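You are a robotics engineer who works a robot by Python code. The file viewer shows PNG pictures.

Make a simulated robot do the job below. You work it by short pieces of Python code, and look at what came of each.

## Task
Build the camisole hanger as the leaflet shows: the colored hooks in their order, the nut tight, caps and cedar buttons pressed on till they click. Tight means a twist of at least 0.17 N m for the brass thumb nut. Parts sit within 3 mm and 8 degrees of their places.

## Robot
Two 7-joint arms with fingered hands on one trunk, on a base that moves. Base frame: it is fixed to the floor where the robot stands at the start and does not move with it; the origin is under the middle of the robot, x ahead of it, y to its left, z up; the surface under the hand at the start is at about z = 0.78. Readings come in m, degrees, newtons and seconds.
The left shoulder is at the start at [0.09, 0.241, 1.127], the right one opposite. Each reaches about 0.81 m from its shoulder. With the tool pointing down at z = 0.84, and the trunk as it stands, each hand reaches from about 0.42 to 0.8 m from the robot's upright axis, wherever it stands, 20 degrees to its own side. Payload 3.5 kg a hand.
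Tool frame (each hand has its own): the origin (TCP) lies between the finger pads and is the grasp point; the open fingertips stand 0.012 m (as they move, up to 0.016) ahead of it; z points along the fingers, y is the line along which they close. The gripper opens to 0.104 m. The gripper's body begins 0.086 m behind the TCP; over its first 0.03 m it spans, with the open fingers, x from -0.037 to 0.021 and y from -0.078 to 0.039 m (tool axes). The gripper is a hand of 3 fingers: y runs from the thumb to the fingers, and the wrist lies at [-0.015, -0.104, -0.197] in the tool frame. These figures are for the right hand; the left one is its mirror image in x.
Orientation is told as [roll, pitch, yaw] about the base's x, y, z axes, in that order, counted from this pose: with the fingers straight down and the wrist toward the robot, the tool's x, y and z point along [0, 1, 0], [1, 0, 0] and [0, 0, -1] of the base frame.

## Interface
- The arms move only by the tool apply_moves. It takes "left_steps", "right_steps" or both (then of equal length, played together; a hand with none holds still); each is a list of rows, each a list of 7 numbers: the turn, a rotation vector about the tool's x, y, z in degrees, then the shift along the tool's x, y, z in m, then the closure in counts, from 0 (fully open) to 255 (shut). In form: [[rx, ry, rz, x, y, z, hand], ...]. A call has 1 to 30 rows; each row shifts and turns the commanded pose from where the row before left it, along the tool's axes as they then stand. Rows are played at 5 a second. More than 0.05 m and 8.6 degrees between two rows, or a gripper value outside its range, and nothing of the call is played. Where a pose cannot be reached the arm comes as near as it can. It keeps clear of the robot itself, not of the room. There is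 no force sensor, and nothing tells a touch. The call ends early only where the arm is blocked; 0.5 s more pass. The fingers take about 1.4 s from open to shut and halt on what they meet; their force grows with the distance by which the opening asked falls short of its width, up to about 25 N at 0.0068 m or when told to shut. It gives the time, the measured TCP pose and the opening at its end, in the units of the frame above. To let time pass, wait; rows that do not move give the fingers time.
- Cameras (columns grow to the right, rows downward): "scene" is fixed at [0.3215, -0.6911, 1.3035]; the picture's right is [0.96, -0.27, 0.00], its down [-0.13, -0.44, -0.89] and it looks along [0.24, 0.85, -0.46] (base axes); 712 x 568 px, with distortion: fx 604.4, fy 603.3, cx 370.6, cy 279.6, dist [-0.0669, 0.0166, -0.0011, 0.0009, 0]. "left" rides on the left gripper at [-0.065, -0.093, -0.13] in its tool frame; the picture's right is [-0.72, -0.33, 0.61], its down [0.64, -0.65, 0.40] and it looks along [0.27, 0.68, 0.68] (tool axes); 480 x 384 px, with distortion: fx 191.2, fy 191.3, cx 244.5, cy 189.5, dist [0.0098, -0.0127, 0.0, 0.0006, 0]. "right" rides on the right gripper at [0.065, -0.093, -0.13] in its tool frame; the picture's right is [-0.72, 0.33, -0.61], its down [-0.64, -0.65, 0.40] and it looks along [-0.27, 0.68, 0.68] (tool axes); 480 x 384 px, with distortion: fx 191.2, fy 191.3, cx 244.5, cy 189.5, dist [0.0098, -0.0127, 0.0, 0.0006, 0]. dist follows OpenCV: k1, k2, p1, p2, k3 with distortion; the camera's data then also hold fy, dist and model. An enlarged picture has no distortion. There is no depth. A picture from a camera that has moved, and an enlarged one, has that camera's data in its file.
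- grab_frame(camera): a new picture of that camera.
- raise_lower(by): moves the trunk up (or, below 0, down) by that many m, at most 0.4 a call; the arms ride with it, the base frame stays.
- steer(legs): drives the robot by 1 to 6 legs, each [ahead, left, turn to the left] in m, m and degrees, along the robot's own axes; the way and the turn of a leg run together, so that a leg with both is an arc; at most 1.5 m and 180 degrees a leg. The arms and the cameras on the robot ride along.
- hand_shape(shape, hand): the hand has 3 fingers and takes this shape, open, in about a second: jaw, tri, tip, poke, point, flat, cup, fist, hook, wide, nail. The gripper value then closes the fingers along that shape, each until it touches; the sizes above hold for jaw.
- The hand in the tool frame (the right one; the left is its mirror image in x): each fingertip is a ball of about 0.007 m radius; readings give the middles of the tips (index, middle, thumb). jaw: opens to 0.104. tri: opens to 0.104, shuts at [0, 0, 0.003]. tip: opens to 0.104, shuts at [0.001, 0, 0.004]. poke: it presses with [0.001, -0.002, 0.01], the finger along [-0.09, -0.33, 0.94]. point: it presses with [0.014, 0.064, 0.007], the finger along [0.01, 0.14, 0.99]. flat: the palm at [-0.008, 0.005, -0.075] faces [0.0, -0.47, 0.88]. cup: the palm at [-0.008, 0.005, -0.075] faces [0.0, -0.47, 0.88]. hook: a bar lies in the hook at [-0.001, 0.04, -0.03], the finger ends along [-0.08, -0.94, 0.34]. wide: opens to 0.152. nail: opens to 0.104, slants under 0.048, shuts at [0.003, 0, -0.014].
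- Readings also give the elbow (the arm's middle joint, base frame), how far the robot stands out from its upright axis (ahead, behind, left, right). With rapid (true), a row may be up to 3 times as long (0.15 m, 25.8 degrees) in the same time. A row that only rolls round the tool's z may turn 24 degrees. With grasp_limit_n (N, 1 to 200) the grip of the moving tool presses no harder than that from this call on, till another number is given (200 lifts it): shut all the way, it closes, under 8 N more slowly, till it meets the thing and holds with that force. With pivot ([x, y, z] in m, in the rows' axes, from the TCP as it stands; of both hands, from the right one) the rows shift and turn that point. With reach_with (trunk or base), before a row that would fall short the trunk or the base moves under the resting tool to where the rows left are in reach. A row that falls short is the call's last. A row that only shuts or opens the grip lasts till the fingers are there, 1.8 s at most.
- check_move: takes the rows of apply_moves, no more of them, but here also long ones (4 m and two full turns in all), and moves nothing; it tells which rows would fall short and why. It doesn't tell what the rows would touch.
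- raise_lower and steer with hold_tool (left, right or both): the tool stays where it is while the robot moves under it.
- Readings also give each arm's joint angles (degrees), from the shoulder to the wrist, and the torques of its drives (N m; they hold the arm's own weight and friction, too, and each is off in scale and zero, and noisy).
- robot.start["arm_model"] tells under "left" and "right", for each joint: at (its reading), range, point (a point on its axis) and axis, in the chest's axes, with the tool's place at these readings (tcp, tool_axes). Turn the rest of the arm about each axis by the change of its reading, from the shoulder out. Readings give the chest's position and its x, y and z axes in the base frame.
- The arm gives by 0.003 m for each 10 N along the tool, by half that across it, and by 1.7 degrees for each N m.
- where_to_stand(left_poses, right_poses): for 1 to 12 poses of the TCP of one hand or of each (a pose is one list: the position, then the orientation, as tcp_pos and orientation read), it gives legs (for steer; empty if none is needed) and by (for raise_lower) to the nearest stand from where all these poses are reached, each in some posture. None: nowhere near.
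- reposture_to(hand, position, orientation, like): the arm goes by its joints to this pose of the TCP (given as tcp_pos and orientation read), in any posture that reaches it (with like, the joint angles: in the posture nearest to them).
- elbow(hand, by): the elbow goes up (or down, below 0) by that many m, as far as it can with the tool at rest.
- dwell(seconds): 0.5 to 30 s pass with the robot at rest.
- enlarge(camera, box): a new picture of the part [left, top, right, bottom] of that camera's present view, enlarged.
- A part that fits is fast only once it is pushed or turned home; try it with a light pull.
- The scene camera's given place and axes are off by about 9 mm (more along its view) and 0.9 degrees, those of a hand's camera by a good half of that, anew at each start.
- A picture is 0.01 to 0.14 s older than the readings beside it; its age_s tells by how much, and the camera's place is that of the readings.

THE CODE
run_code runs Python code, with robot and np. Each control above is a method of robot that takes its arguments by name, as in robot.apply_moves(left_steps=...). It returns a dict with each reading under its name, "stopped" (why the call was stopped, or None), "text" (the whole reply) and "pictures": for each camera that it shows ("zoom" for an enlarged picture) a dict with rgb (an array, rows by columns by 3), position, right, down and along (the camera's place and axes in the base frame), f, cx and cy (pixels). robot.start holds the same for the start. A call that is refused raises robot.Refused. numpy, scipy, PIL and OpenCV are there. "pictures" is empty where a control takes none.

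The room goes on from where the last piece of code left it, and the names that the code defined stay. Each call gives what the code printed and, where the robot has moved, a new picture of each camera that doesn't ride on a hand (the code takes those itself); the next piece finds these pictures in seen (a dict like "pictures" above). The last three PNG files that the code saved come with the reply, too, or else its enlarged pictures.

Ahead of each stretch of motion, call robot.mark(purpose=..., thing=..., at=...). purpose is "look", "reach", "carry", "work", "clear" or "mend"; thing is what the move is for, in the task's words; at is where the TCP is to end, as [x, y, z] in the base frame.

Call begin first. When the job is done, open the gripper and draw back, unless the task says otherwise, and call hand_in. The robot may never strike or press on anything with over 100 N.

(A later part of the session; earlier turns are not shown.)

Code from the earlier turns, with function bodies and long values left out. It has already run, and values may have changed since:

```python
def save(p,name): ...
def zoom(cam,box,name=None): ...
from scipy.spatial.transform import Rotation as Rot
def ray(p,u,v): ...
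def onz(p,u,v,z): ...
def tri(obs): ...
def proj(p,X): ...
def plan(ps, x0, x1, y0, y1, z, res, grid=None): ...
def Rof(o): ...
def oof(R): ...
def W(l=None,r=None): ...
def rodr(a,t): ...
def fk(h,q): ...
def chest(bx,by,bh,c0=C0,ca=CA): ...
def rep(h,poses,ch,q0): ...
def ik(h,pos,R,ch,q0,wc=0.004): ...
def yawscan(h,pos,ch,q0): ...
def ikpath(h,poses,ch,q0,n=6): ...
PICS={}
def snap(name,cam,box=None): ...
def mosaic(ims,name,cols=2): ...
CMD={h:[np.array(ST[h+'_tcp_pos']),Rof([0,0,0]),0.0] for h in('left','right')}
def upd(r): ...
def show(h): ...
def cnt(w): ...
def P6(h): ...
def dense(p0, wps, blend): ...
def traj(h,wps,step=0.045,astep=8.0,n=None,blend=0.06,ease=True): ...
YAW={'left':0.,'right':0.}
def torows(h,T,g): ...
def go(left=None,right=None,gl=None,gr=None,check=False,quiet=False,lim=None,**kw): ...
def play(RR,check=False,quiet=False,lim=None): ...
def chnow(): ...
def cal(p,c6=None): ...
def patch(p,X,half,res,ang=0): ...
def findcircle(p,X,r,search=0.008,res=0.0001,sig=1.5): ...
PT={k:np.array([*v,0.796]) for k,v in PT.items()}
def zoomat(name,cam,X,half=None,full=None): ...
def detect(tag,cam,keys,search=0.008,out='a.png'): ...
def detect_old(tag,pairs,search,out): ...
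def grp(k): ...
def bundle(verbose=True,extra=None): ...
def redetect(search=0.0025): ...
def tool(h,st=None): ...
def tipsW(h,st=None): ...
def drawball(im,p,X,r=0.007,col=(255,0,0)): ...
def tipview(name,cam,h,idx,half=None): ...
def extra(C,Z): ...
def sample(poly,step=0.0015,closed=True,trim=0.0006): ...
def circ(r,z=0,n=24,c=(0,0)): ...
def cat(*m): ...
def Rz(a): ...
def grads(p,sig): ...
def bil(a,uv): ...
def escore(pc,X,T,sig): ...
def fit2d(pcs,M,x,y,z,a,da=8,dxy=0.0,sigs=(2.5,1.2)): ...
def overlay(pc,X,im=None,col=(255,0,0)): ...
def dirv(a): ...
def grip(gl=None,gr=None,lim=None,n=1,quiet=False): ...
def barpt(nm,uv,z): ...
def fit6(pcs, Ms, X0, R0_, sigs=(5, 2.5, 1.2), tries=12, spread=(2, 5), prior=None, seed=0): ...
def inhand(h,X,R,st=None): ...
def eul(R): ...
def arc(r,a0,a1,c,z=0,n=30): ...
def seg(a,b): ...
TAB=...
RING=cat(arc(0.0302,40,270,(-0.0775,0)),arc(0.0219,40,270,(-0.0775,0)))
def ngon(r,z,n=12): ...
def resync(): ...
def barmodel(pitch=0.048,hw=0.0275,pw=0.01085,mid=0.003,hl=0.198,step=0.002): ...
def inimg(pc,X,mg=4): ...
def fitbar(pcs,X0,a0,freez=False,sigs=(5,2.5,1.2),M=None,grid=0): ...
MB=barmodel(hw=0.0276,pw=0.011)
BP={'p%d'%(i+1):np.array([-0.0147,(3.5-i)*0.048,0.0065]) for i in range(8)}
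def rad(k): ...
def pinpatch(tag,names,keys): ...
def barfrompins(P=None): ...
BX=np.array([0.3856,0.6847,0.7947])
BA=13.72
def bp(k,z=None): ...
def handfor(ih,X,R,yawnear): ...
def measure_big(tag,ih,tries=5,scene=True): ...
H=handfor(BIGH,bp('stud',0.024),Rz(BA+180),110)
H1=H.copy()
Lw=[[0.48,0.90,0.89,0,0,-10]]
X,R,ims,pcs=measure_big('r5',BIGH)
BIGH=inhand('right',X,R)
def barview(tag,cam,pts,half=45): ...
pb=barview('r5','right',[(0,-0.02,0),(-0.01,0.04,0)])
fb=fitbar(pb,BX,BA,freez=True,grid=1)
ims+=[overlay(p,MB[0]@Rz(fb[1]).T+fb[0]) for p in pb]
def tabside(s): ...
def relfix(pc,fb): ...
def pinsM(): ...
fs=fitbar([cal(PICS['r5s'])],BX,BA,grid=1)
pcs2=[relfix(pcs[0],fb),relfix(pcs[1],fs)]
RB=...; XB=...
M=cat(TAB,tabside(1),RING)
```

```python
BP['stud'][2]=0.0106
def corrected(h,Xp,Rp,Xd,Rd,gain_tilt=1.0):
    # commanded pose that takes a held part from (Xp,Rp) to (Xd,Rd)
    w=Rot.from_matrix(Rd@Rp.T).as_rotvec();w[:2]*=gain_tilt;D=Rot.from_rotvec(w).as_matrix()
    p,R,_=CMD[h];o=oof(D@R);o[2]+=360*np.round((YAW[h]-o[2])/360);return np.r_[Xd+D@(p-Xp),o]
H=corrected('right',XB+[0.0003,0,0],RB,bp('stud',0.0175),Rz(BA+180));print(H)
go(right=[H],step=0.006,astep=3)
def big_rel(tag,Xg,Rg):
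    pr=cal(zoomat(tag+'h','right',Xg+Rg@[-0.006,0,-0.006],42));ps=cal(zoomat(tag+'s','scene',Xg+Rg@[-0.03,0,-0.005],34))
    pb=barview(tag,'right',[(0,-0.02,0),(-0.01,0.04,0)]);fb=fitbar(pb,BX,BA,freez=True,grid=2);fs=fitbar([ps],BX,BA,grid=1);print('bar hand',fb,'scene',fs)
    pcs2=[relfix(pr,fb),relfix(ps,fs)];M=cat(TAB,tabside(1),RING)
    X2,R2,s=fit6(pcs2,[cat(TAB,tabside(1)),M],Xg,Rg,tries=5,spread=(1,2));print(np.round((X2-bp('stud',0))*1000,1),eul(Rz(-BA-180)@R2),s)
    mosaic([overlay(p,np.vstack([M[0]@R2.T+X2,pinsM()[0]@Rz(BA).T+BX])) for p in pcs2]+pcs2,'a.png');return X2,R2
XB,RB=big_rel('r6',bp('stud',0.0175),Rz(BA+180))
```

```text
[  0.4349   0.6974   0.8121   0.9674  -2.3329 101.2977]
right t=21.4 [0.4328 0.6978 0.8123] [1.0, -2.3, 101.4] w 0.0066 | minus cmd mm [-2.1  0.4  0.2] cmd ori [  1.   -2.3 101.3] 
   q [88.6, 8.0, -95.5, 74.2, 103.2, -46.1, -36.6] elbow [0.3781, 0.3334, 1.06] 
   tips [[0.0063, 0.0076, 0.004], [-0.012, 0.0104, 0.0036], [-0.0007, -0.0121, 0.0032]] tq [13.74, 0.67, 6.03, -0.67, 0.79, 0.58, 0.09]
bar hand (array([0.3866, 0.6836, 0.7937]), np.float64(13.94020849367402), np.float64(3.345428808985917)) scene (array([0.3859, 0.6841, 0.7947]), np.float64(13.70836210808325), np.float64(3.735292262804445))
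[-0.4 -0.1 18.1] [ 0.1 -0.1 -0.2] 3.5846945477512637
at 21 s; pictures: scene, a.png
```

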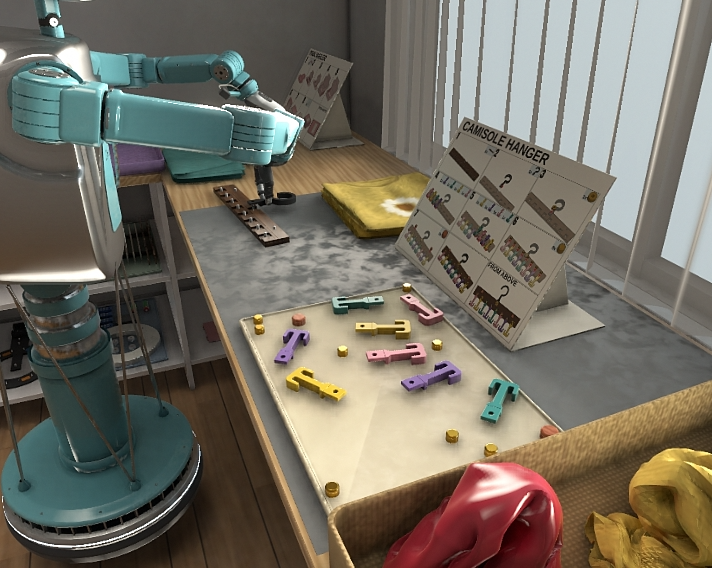

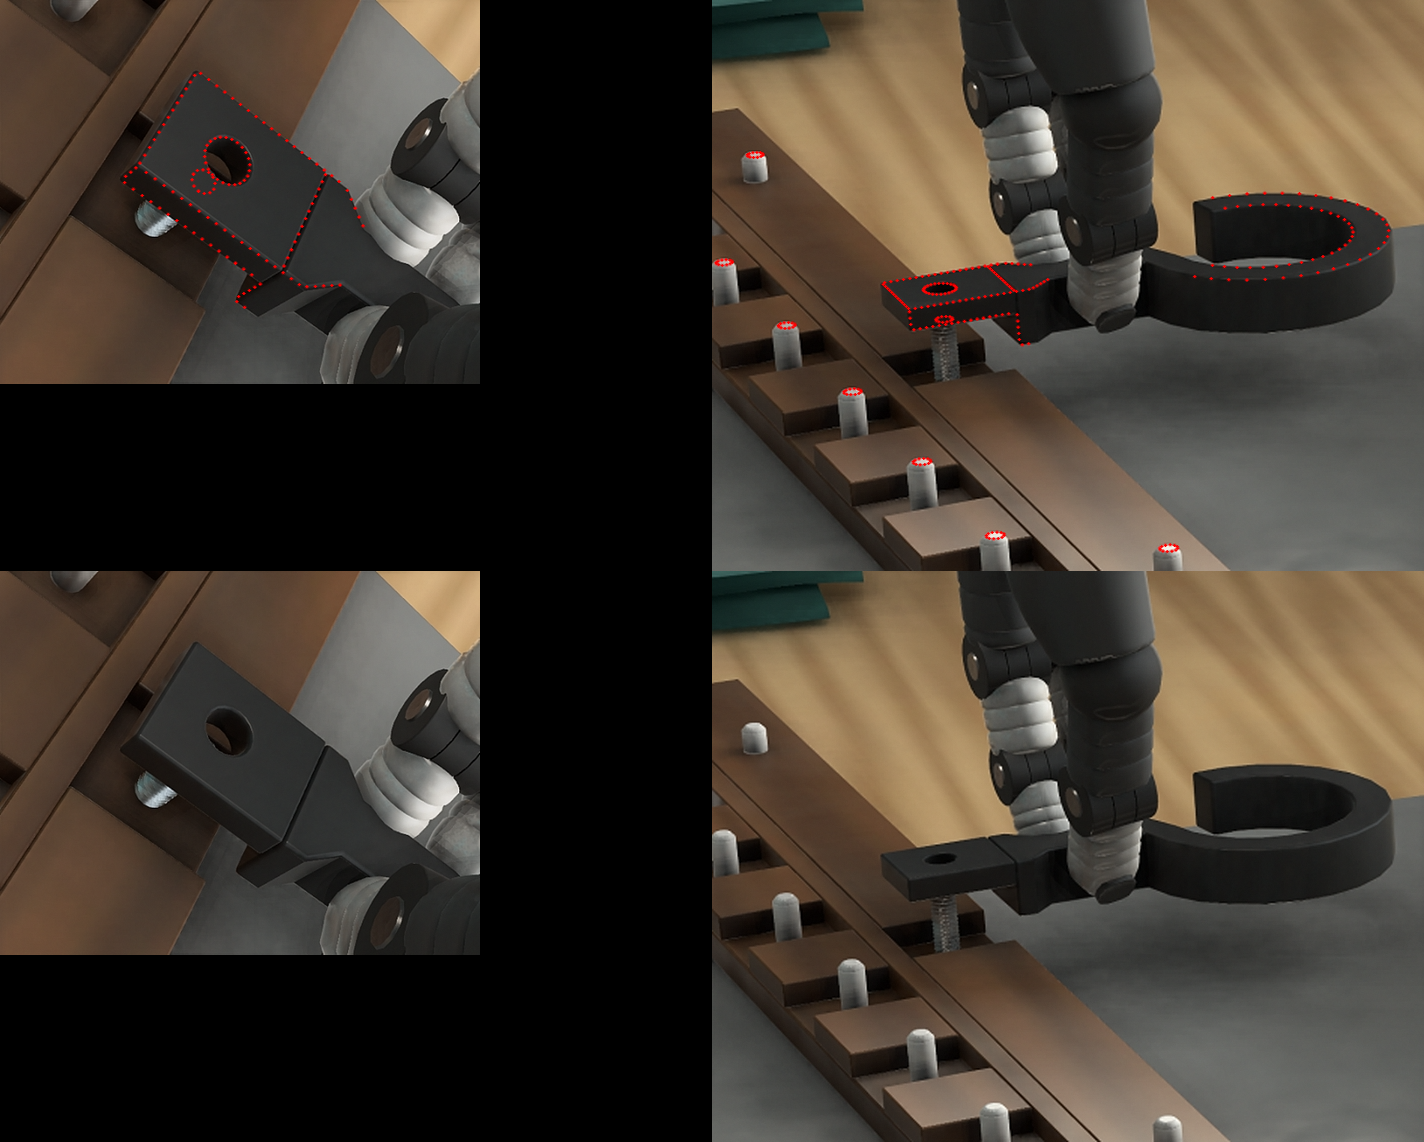

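```python
H=P6('right')+[0.0003,0.0001,-0.0183,0,0,0]
go(right=[H],step=0.004)
XB,RB=big_rel('r7',bp('stud',0.0),Rz(BA+180))
```

```text
right t=23.0 [0.4347 0.6986 0.7945] [1.0, -2.2, 101.4] w 0.0065 | minus cmd mm [-0.5  1.1  0.7] cmd ori [  1.   -2.3 101.3] 
   q [86.4, 7.2, -95.6, 72.1, 102.6, -45.5, -38.5] elbow [0.3753, 0.338, 1.051] 
   tips [[0.0076, 0.0083, 0.0039], [-0.012, 0.0104, 0.0036], [-0.0002, -0.0139, 0.0027]] tq [12.95, 0.91, 6.07, -0.66, 0.75, 0.55, 0.06]
bar hand (array([0.3875, 0.6843, 0.7934]), np.float64(13.763222623489389), np.float64(3.7059427192392262)) scene (array([0.3859, 0.6841, 0.7947]), np.float64(13.707479642022326), np.float64(4.1844925609301225))
[-0.4 -0.5 -0.1] [-0.1  0.1  0.8] 2.6274046541536134
at 23 s; pictures: scene, a.png
```

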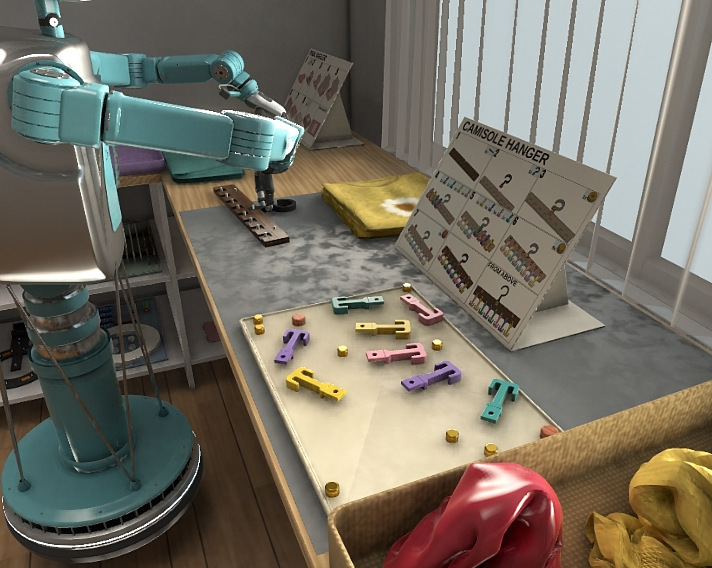

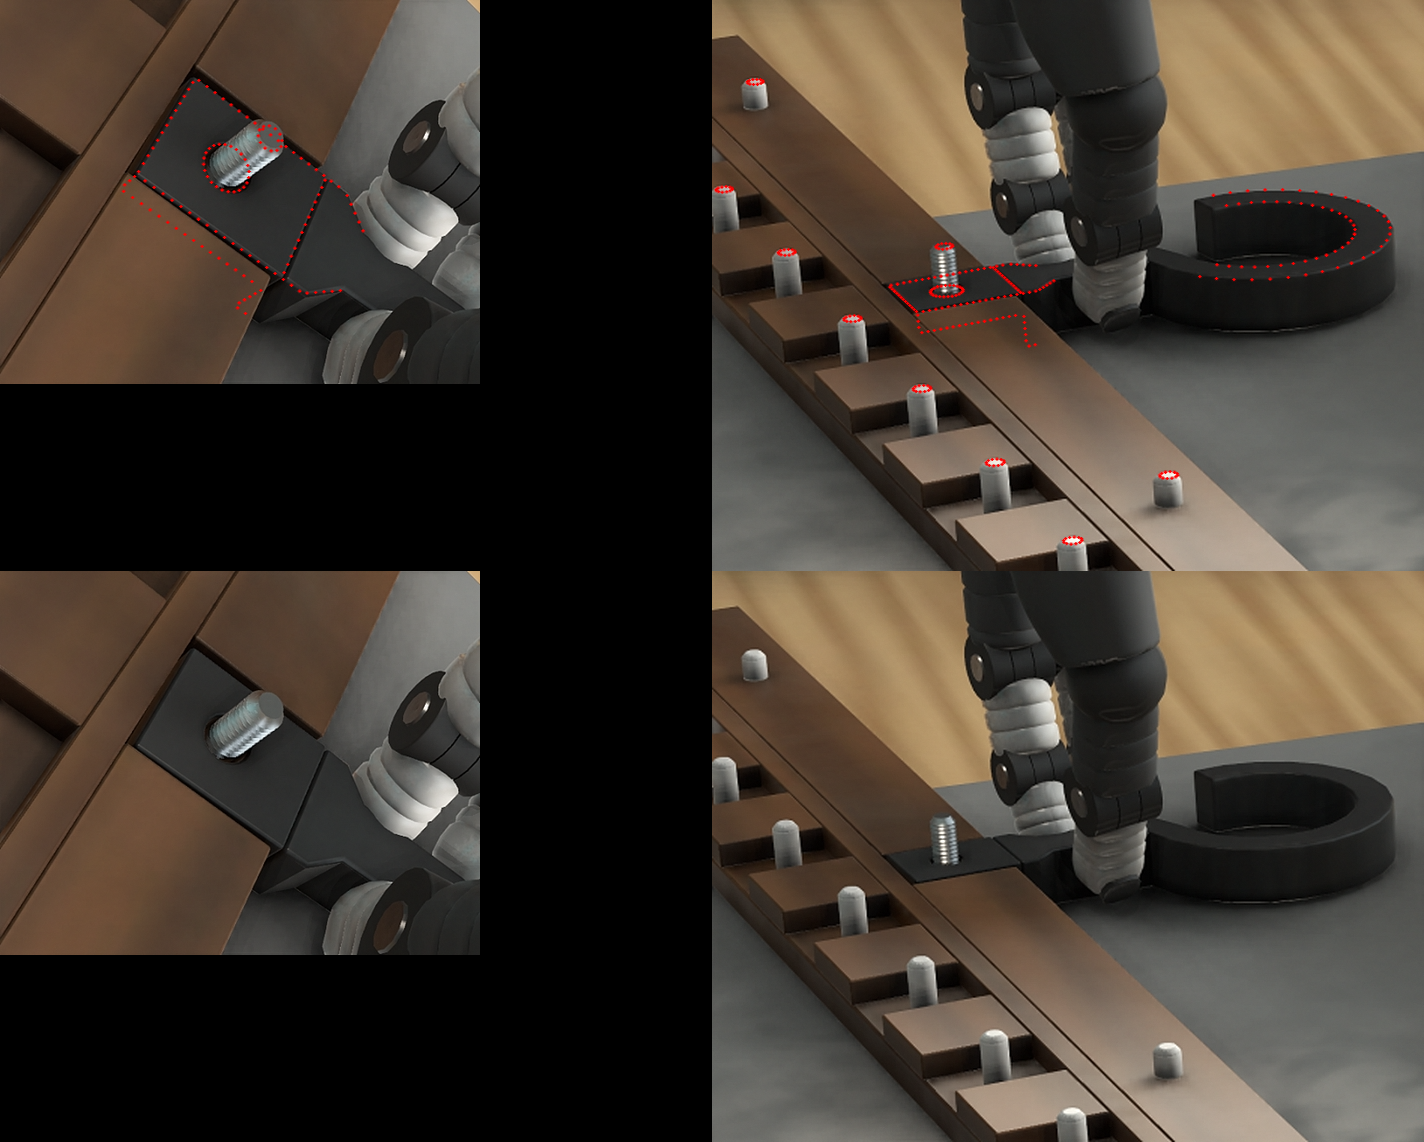

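```python
robot.mark(purpose='clear',thing='big hook',at=[float(H[0]),float(H[1]),0.84])
grip(gr=cnt(0.022),quiet=True)
hp=BX+Rz(BA)@[0.009,-0.178,0]
robot.mark(purpose='reach',thing='bar (to steady it for the nut)',at=[float(hp[0]),float(hp[1]),0.804])
p=P6('right')
wp=[[p[0],p[1],0.845,0,0,p[5]],[hp[0],hp[1],0.845,0,0,103.7],[hp[0],hp[1],0.812,0,0,103.7]]
T=traj('right',wp,step=0.035,blend=0.02);G=np.interp(np.arange(len(T)),[0,3,len(T)-2],[cnt(0.022),cnt(0.022),cnt(0.010)])
play({'right':torows('right',T,G)})
def nutM(r=0.0124,h=0.0095,side=None):
    m=[ngon(r,0),ngon(0.0043,0)]
    if side is not None:
        for k in range(12):
            a0,a1=k*30,(k+1)*30
            if np.cos(np.radians(a0+15-side))>0.2: m+=[sample([r*dirv(a0)-[0,0,h],r*dirv(a1)-[0,0,h]],step=0.001,closed=False)]
            if np.cos(np.radians(a0-side))>0.0: m+=[sample([r*dirv(a0),r*dirv(a0)-[0,0,h]],step=0.002,closed=False)]
    return cat(*m)
ps=cal(PICS['s0nut']);ph=cal(PICS['tl3'])
for r_ in(0.012,0.0122,0.0124,0.0126):
    print(r_,fit2d([ps],nutM(r_),*PT['nut'],0,da=15,dxy=0.0007),fit2d([ph],nutM(r_),*PT['nut'],0,da=15,dxy=0.0014))
Xn,an,_=fit2d([ps],nutM(0.0122),*PT['nut'],0,da=15,dxy=0.0007)
print([(h_,round(fit2d([ps],nutM(0.0122,h_,-118-an),*Xn,an,da=0)[2],2)) for h_ in(0.008,0.0085,0.009,0.0095,0.010)])
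M=nutM(0.0122,0.009,-118-an);mosaic([overlay(p,M[0]@Rz(an).T+Xn) for p in(ps,ph)],'a.png')
```

```text
right t=26.5 [0.4374 0.5138 0.8124] [0.3, 0.1, 103.6] w 0.0108 | minus cmd mm [ 0.8 -0.1  0.4] cmd ori [  0.    0.  103.7] 
   q [89.5, 39.1, -96.0, 98.4, 105.6, -49.8, -47.0] elbow [0.353, 0.1727, 1.0707] 
   tips [[0.0056, 0.0088, 0.0031], [-0.0106, 0.0133, 0.0038], [-0.0009, -0.0106, 0.0019]] tq [12.37, 1.91, 6.03, -0.92, 0.79, 0.37, 0.15]
0.012 (array([ 0.6588, -0.0497,  0.8015]), np.float64(13.201206301497377), np.float64(3.4953248026543924)) (array([ 0.6582, -0.0494,  0.8015]), np.float64(12.736163974822215), np.float64(3.379270412310037))
0.0122 (array([ 0.6588, -0.05  ,  0.8015]), np.float64(12.7419241122141), np.float64(3.582484045179181)) (array([ 0.6586, -0.0498,  0.8015]), np.float64(14.402454308563058), np.float64(3.4367240350602066))
0.0124 (array([ 0.6589, -0.0502,  0.8015]), np.float64(12.492732379797456), np.float64(3.275395795373715)) (array([ 0.6586, -0.0496,  0.8015]), np.float64(12.902934525900537), np.float64(3.7036781099304252))
0.0126 (array([ 0.6586, -0.0497,  0.8015]), np.float64(13.386706526640332), np.float64(3.007077421475826)) (array([ 0.6582, -0.0495,  0.8015]), np.float64(-16.025460340767737), np.float64(3.5539401516446465))
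[(0.008, np.float64(2.75)), (0.0085, np.float64(3.06)), (0.009, np.float64(3.34)), (0.0095, np.float64(3.4)), (0.01, np.float64(2.79))]
at 26 s; pictures: scene, a.png
```

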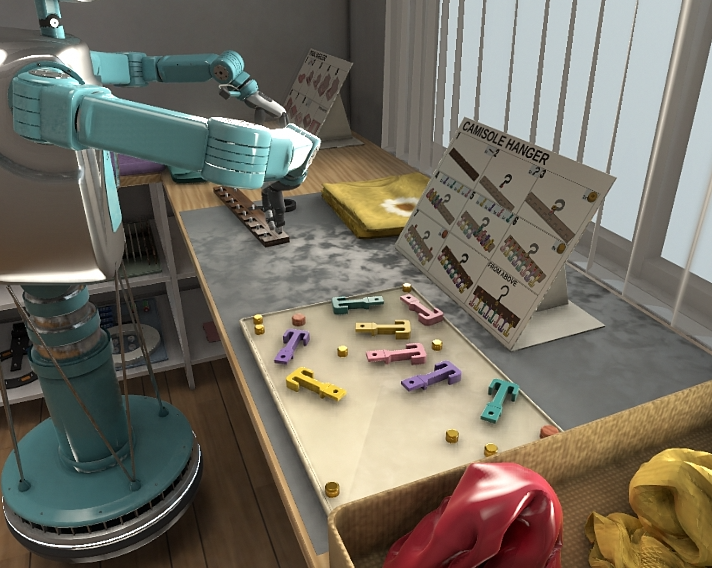

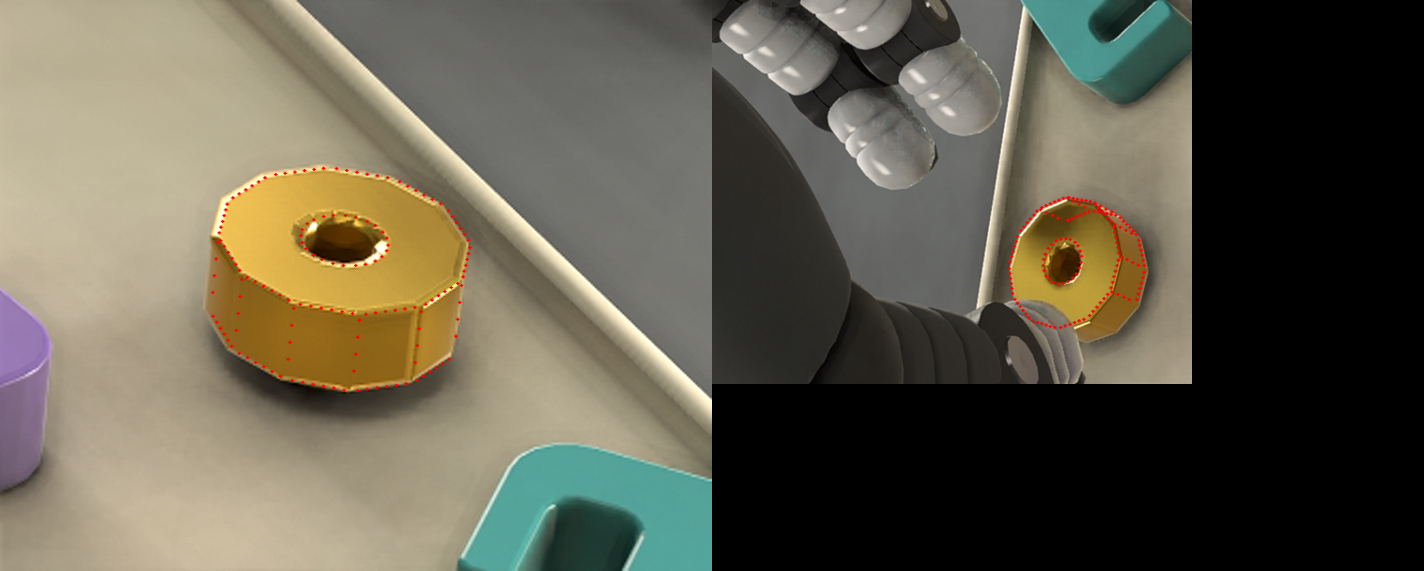

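```python
def nutvis(pc,X,R,h,occl=True):
    d=R.T@(pc['position']-X);M=nutM(0.0124,0.0093,np.degrees(np.arctan2(d[1],d[0])))
    return unoccl(pc,M,X,R,h) if occl else M
def unoccl(pc,M,X,R,h,rr=0.0085):
    # drop model points hidden by the last links of the fingers
    W_=M[0]@R.T+X;pt,Rt=tool(h,pc.get('st'));keep=np.ones(len(W_),bool);o=pc['position']
    tips=np.array(pc['st'][h+'_fingertips'])
    for i,t in enumerate(tips):
        if abs(t[2])>0.012: continue
        dirs=np.array([0,-0.5,-0.87]) if i==2 else np.array([0,0.6,-0.8])
        for s in np.arange(0,0.05,0.004):
            c=pt+Rt@(t+dirs*min(s,0.018)+np.array([0,0,-1])*max(0,s-0.018));d=W_-o;L=np.linalg.norm(d,axis=1);d=d/L[:,None];al=d@(c-o)
            keep&=~((np.linalg.norm(c-o-d*al[:,None],axis=1)<rr+(0.06*s if i==2 else 0))&(al<L))
    return M[0][keep],M[1][keep]
pt,Rt=tool('left');pn=cal(zoomat('l5n','left',pt,32))
best=None
for a0 in(0,10,20):
    X0=pt+Rt@[0,0.001,-0.001];R0_=Rz(a0);M=nutvis(pn,X0,R0_,'left')
    X,R,s=fit6([pn],[M],X0,R0_,tries=4,spread=(1,3),prior=np.array([1,1,0.5,3,3,10]));print(inhand('left',X,R)[0],eul(R),s)
    if best is None or s>best[2]: best=(X,R,s,M)
X,R,s,M=best;NUTH=inhand('left',X,R)
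mosaic([overlay(pn,M[0]@R.T+X),pn,zoomat('s8','scene',bp('stud'),30)],'a.png')
st=bp('stud',0.031)
go(left=[[st[0]+0.02,st[1]+0.04,0.88,0,0,30],[st[0],st[1],st[2],0,0,45],[st[0],st[1],0.81,0,0,45],[st[0],st[1],0.81,0,0,-180]],check=True,astep=14)
```

```text
[ 0.0031  0.0015 -0.001 ] [ 1.   3.  -4.8] 2.424728141239324
[ 0.0032  0.0017 -0.0007] [ 1.5  2.  22.2] 2.761670506020045
[ 0.0031  0.0016 -0.001 ] [ 1.8  2.2 22.2] 2.6395097020034366
24 rows every row is in reach
left fingertips at the last pose, as now bent (base frame): [[0.386, 0.698, 0.806], [0.383, 0.68, 0.806], [0.416, 0.689, 0.807]]
at 26 s; pictures: scene, a.png
```

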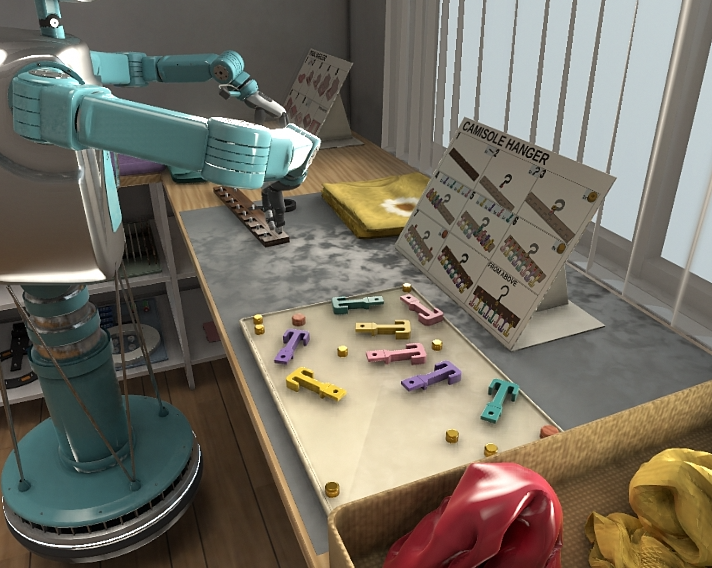

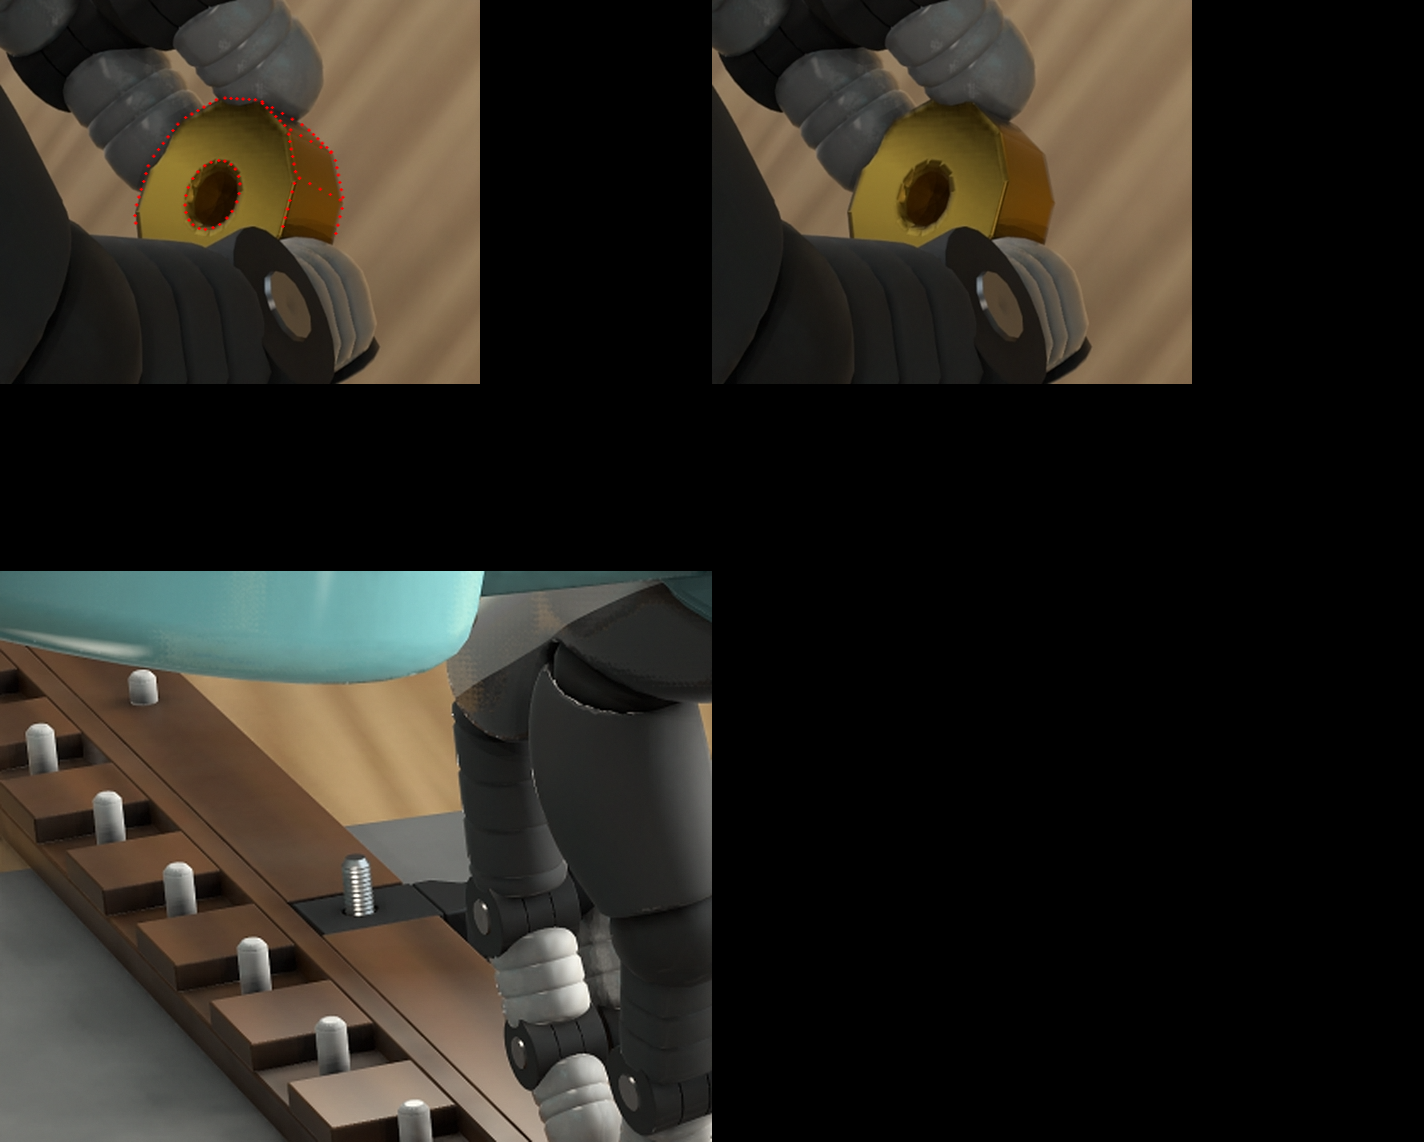

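```python
robot.mark(purpose='carry',thing='brass thumb nut',at=[float(st[0]),float(st[1]),0.818])
Rn=Rz(22.2+9.8+45);H=handfor(NUTH,bp('stud',0.028),Rn,45);H[3:5]*=0.6;H[:3]=bp('stud',0.028)-Rof(H[3:])@NUTH[0];print(H)
H1=H+[0.005,0.02,0.045,0,0,-5]
pr_=P6('right');pr_[2]=0.8035
go(left=[H1,H],right=[pr_],step=0.035)
def nut_rel(tag,Xg,Rg,useR=True):
    pr=cal(zoomat(tag+'h','left',Xg+[0,0,-0.006],32));ps=cal(zoomat(tag+'s','scene',Xg+[0,0,-0.008],26))
    pb=[p for p in [zoomat(tag+'b%d'%i,'left',BX+Rz(BA)@np.array(q),45) for i,q in enumerate([(-0.01,-0.035,0),(-0.01,0.035,0)])] if p];pb=[cal(p) for p in pb]
    fb=fitbar(pb,BX,BA,freez=True,grid=2);fs=fitbar([ps],BX,BA,grid=1);print('bar hand',fb,'scene',fs)
    pcs2=[relfix(pr,fb),relfix(ps,fs)];Ms=[nutvis(pr,Xg,Rg,'left'),nutvis(ps,Xg,Rg,'left')]
    X2,R2,s=fit6(pcs2,Ms,Xg,Rg,tries=6,spread=(1,3),prior=np.array([2,2,2,3,3,10]));print(np.round((X2-bp('stud',0))*1000,1),eul(R2),s)
    mosaic([overlay(p,np.vstack([M[0]@R2.T+X2,pinsM()[0]@Rz(BA).T+BX])) for p,M in zip(pcs2,Ms)]+[overlay(relfix(pb[0],fb),MB[0]@Rz(BA).T+BX),ps],'a.png');return X2,R2
XN,RN=nut_rel('l6',bp('stud',0.028),Rn)
```

```text
[ 0.4012  0.6848  0.8219 -0.2312 -1.5064 44.9524]
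left t=29.1 [0.3991 0.6851 0.8227] [-0.3, -1.7, 44.9] w 0.0172 | minus cmd mm [-2.1  0.3  0.8] cmd ori [-0.2 -1.5 45. ] 
   q [83.2, 20.0, -94.9, 116.8, 40.7, -114.3, 129.2] elbow [0.2826, 0.8965, 1.0351] 
   tips [[-0.0092, 0.0136, 0.0046], [0.0091, 0.0168, 0.0038], [-0.0004, -0.0166, 0.002]] tq [11.02, 0.37, 5.2, 1.14, -0.5, -0.25, -0.05]
right t=29.1 [0.4352 0.515  0.8065] [0.3, 0.1, 103.6] w 0.0081 | minus cmd mm [-1.4  1.1  3. ] cmd ori [  0.    0.  103.7] 
   q [88.4, 38.8, -96.2, 97.7, 105.2, -49.2, -47.6] elbow [0.3518, 0.1761, 1.0702] 
   tips [[0.0059, 0.0116, 0.004], [-0.0108, 0.0112, 0.0041], [-0.0002, -0.0129, 0.0033]] tq [10.36, 2.22, 4.31, -1.07, 0.37, 0.2, 0.03]
bar hand (array([0.3852, 0.6847, 0.7939]), np.float64(13.612917146382012), np.float64(2.3371970645096027)) scene (array([0.386 , 0.6841, 0.7947]), np.float64(13.662733402753458), np.float64(2.9565642381894492))
[-2.2  0.1 28.9] [-1.5  1.4 78. ] 2.636513263565065
at 29 s; pictures: scene, a.png
```

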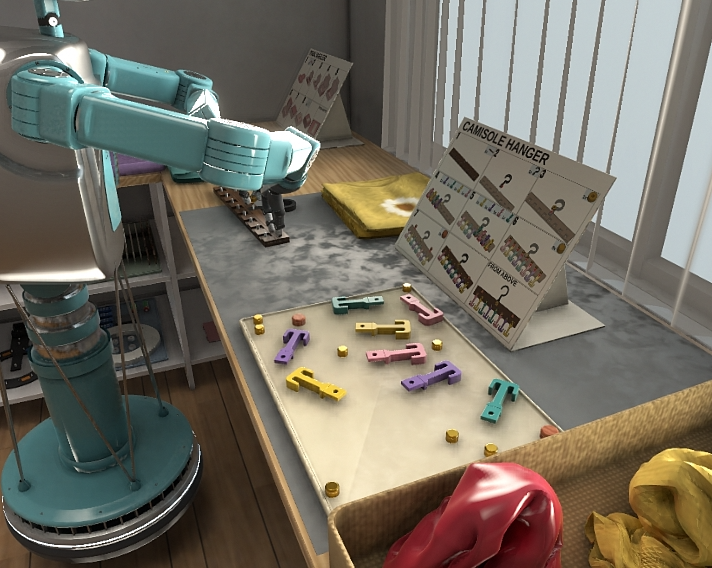

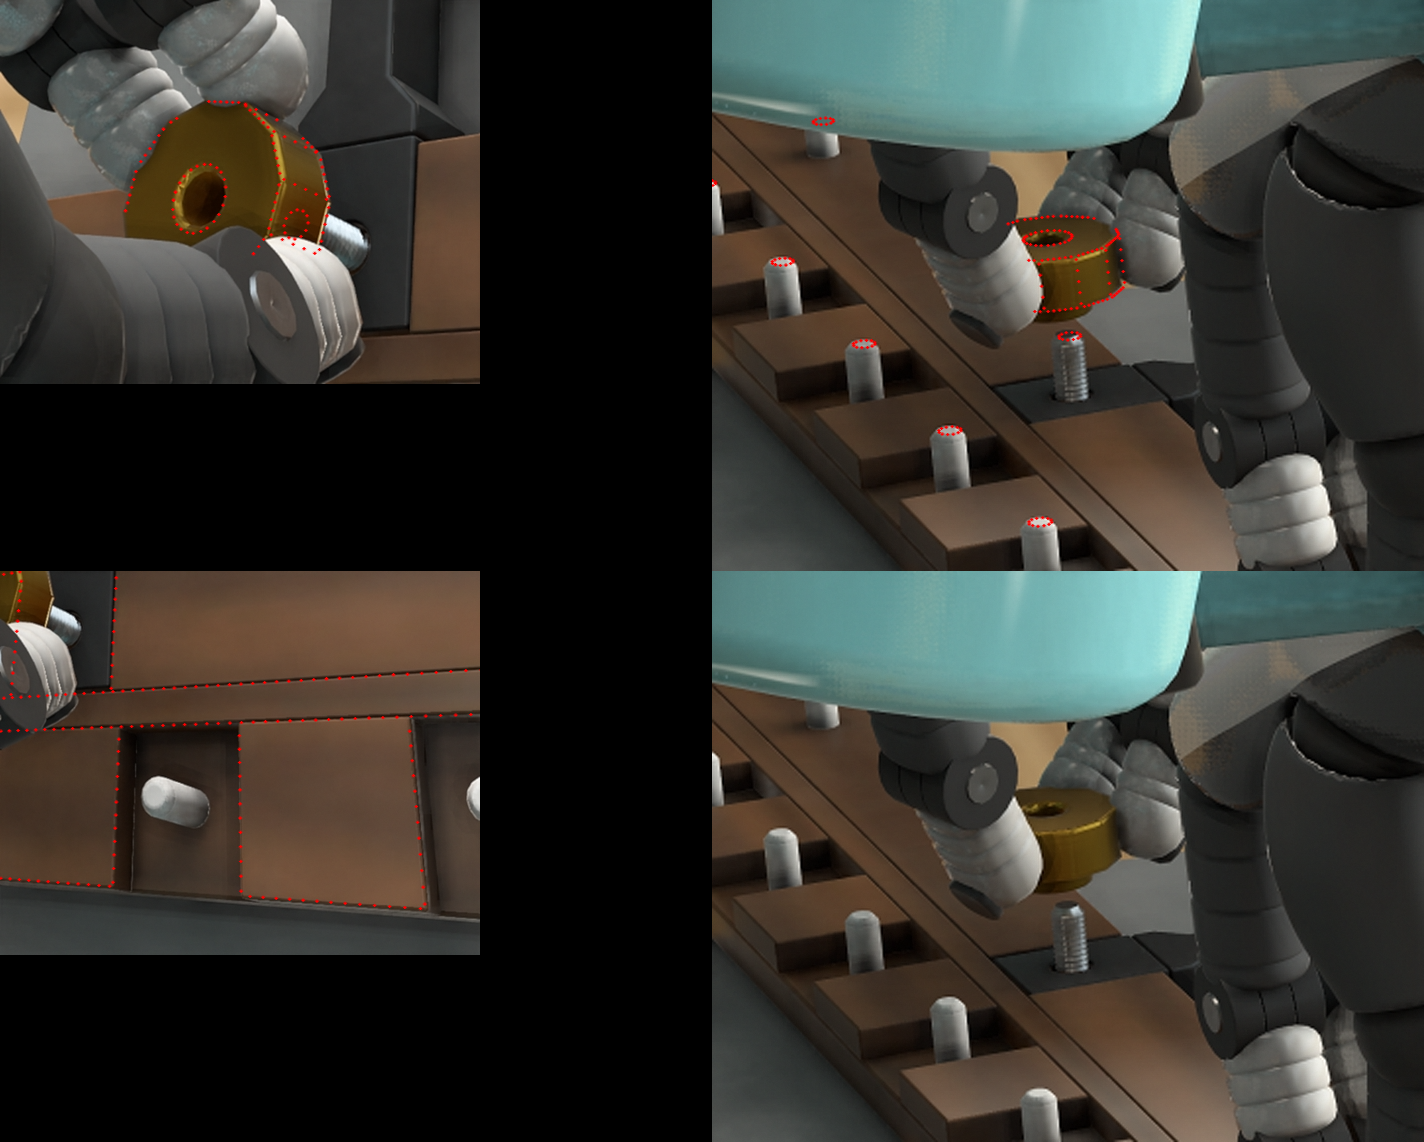

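```python
XN,RN=nut_rel('l7',XN,RN)
print(PICS['l6h']['position'],PICS['l7h']['position'])
ps=cal(PICS['l7s']);fs=fitbar([ps],BX,BA,grid=1);ps=relfix(ps,fs)
X2,R2,s=fit6([ps],[nutvis(ps,XN,RN,'left')],XN,RN,tries=6,spread=(1,2),prior=np.array([3,0.3,3,2,2,10]));print('scene only',np.round((X2-bp('stud',0))*1000,1),eul(R2),s)
```

```text
bar hand (array([0.3852, 0.6848, 0.7939]), np.float64(13.618037980594861), np.float64(2.341172238236297)) scene (array([0.3859, 0.6838, 0.7947]), np.float64(13.64478912315375), np.float64(2.906011714183127))
[-2.2  0.1 28.9] [-1.8  1.4 76.7] 2.7522424896291935
[0.3759 0.5714 0.9487] [0.3759 0.5714 0.9487]
scene only [-2.8  0.1 29. ] [ 0.   1.  79.5] 2.7059645213853982
at 29 s; pictures: a.png
```

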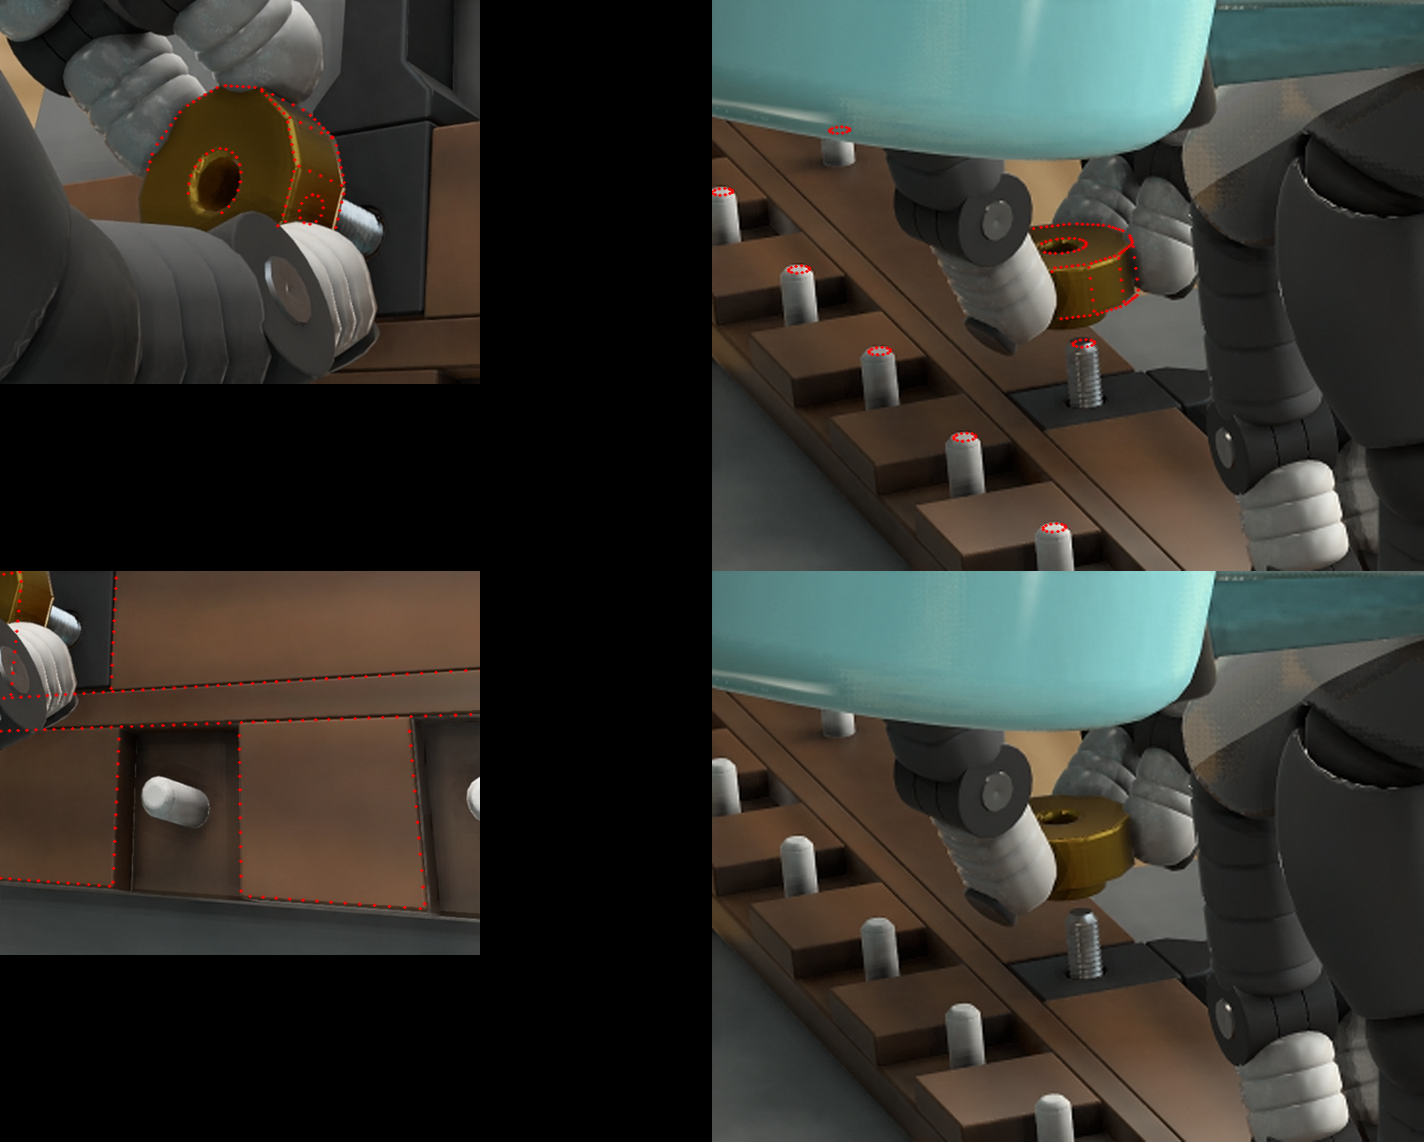

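```python
Xp=bp('stud',0.0289)+[-0.0025,0.0001,0];Rp=Rot.from_euler('xyz',[-0.8,1.2,78],degrees=True).as_matrix()
H=corrected('left',Xp,Rp,bp('stud',0.0245),Rz(72));print(H)
go(left=[H],step=0.004,astep=3)
XN,RN=nut_rel('l8',bp('stud',0.0245),Rz(72))
```

```text
[ 0.4033  0.6844  0.8174  1.0947 -2.0754 38.9025]
left t=30.4 [0.4041 0.6845 0.8173] [1.0, -1.8, 38.9] w 0.0172 | minus cmd mm [ 0.8  0.1 -0.1] cmd ori [ 1.1 -2.1 38.9] 
   q [90.3, 20.0, -102.5, 117.3, 44.2, -106.7, 128.5] elbow [0.2912, 0.8992, 1.0654] 
   tips [[-0.0092, 0.0136, 0.0046], [0.0091, 0.0168, 0.0038], [-0.0004, -0.0166, 0.002]] tq [11.32, -0.14, 5.03, 0.07, -0.46, -0.23, 0.04]
bar hand (array([0.3866, 0.6839, 0.7951]), np.float64(13.733956754324108), np.float64(2.6562235556433715)) scene (array([0.386 , 0.6838, 0.7947]), np.float64(13.655330536414148), np.float64(2.9566262902730323))
[ 1.7 -0.2 24.6] [ 0.3 -0.1 71.1] 2.794972032610622
at 30 s; pictures: scene, a.png
```

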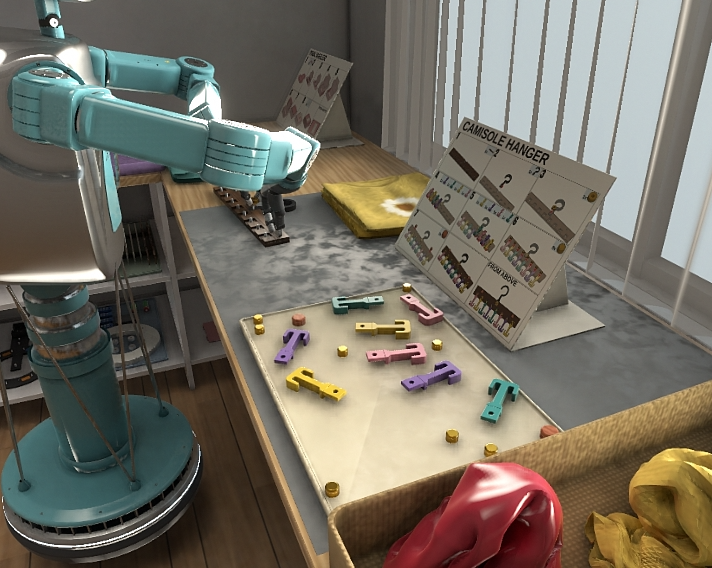

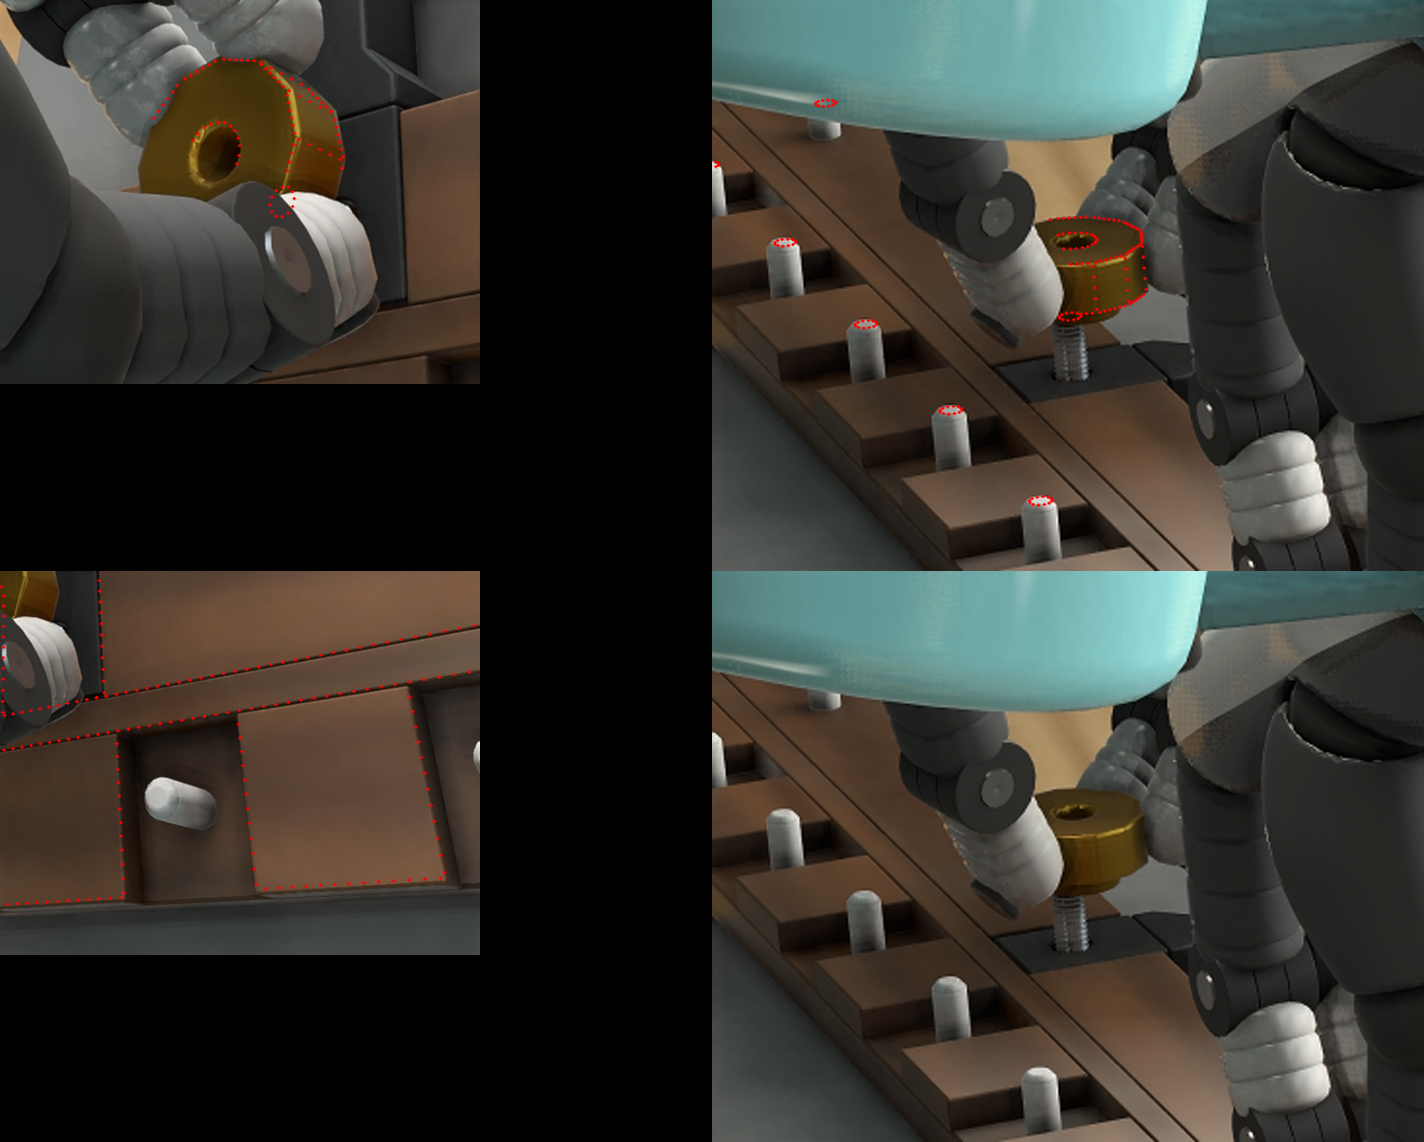

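```python
p=P6('left');a=p+[-0.0017,0.0002,-0.0005,0,0,0];b=a+[0,0,-0.0045,0,0,0]
play({'left':torows('left',np.array([a,a,a+(b-a)*0.3,a+(b-a)*0.65,b]),None)})
XN,RN=nut_rel('l9',bp('stud',0.0205),Rz(71))
```

```text
left t=31.9 [0.4011 0.6853 0.8125] [1.0, -1.8, 38.9] w 0.0171 | minus cmd mm [-0.5  0.7  0.1] cmd ori [ 1.1 -2.1 38.9] 
   q [91.9, 19.7, -105.3, 117.4, 45.1, -104.8, 130.6] elbow [0.2925, 0.8945, 1.0728] 
   tips [[-0.0092, 0.0136, 0.0046], [0.0087, 0.0156, 0.0039], [-0.0007, -0.0156, 0.0029]] tq [11.14, 0.17, 4.46, -0.09, -0.55, -0.58, 0.0]
bar hand (array([0.3854, 0.6842, 0.7953]), np.float64(13.680343066482274), np.float64(2.346811583305237)) scene (array([0.386 , 0.6841, 0.7947]), np.float64(13.682584004275682), np.float64(2.9401968281871045))
[-0.5  0.4 19.6] [-1.2  0.9 74.7] 2.860803329591285
at 32 s; pictures: scene, a.png
```

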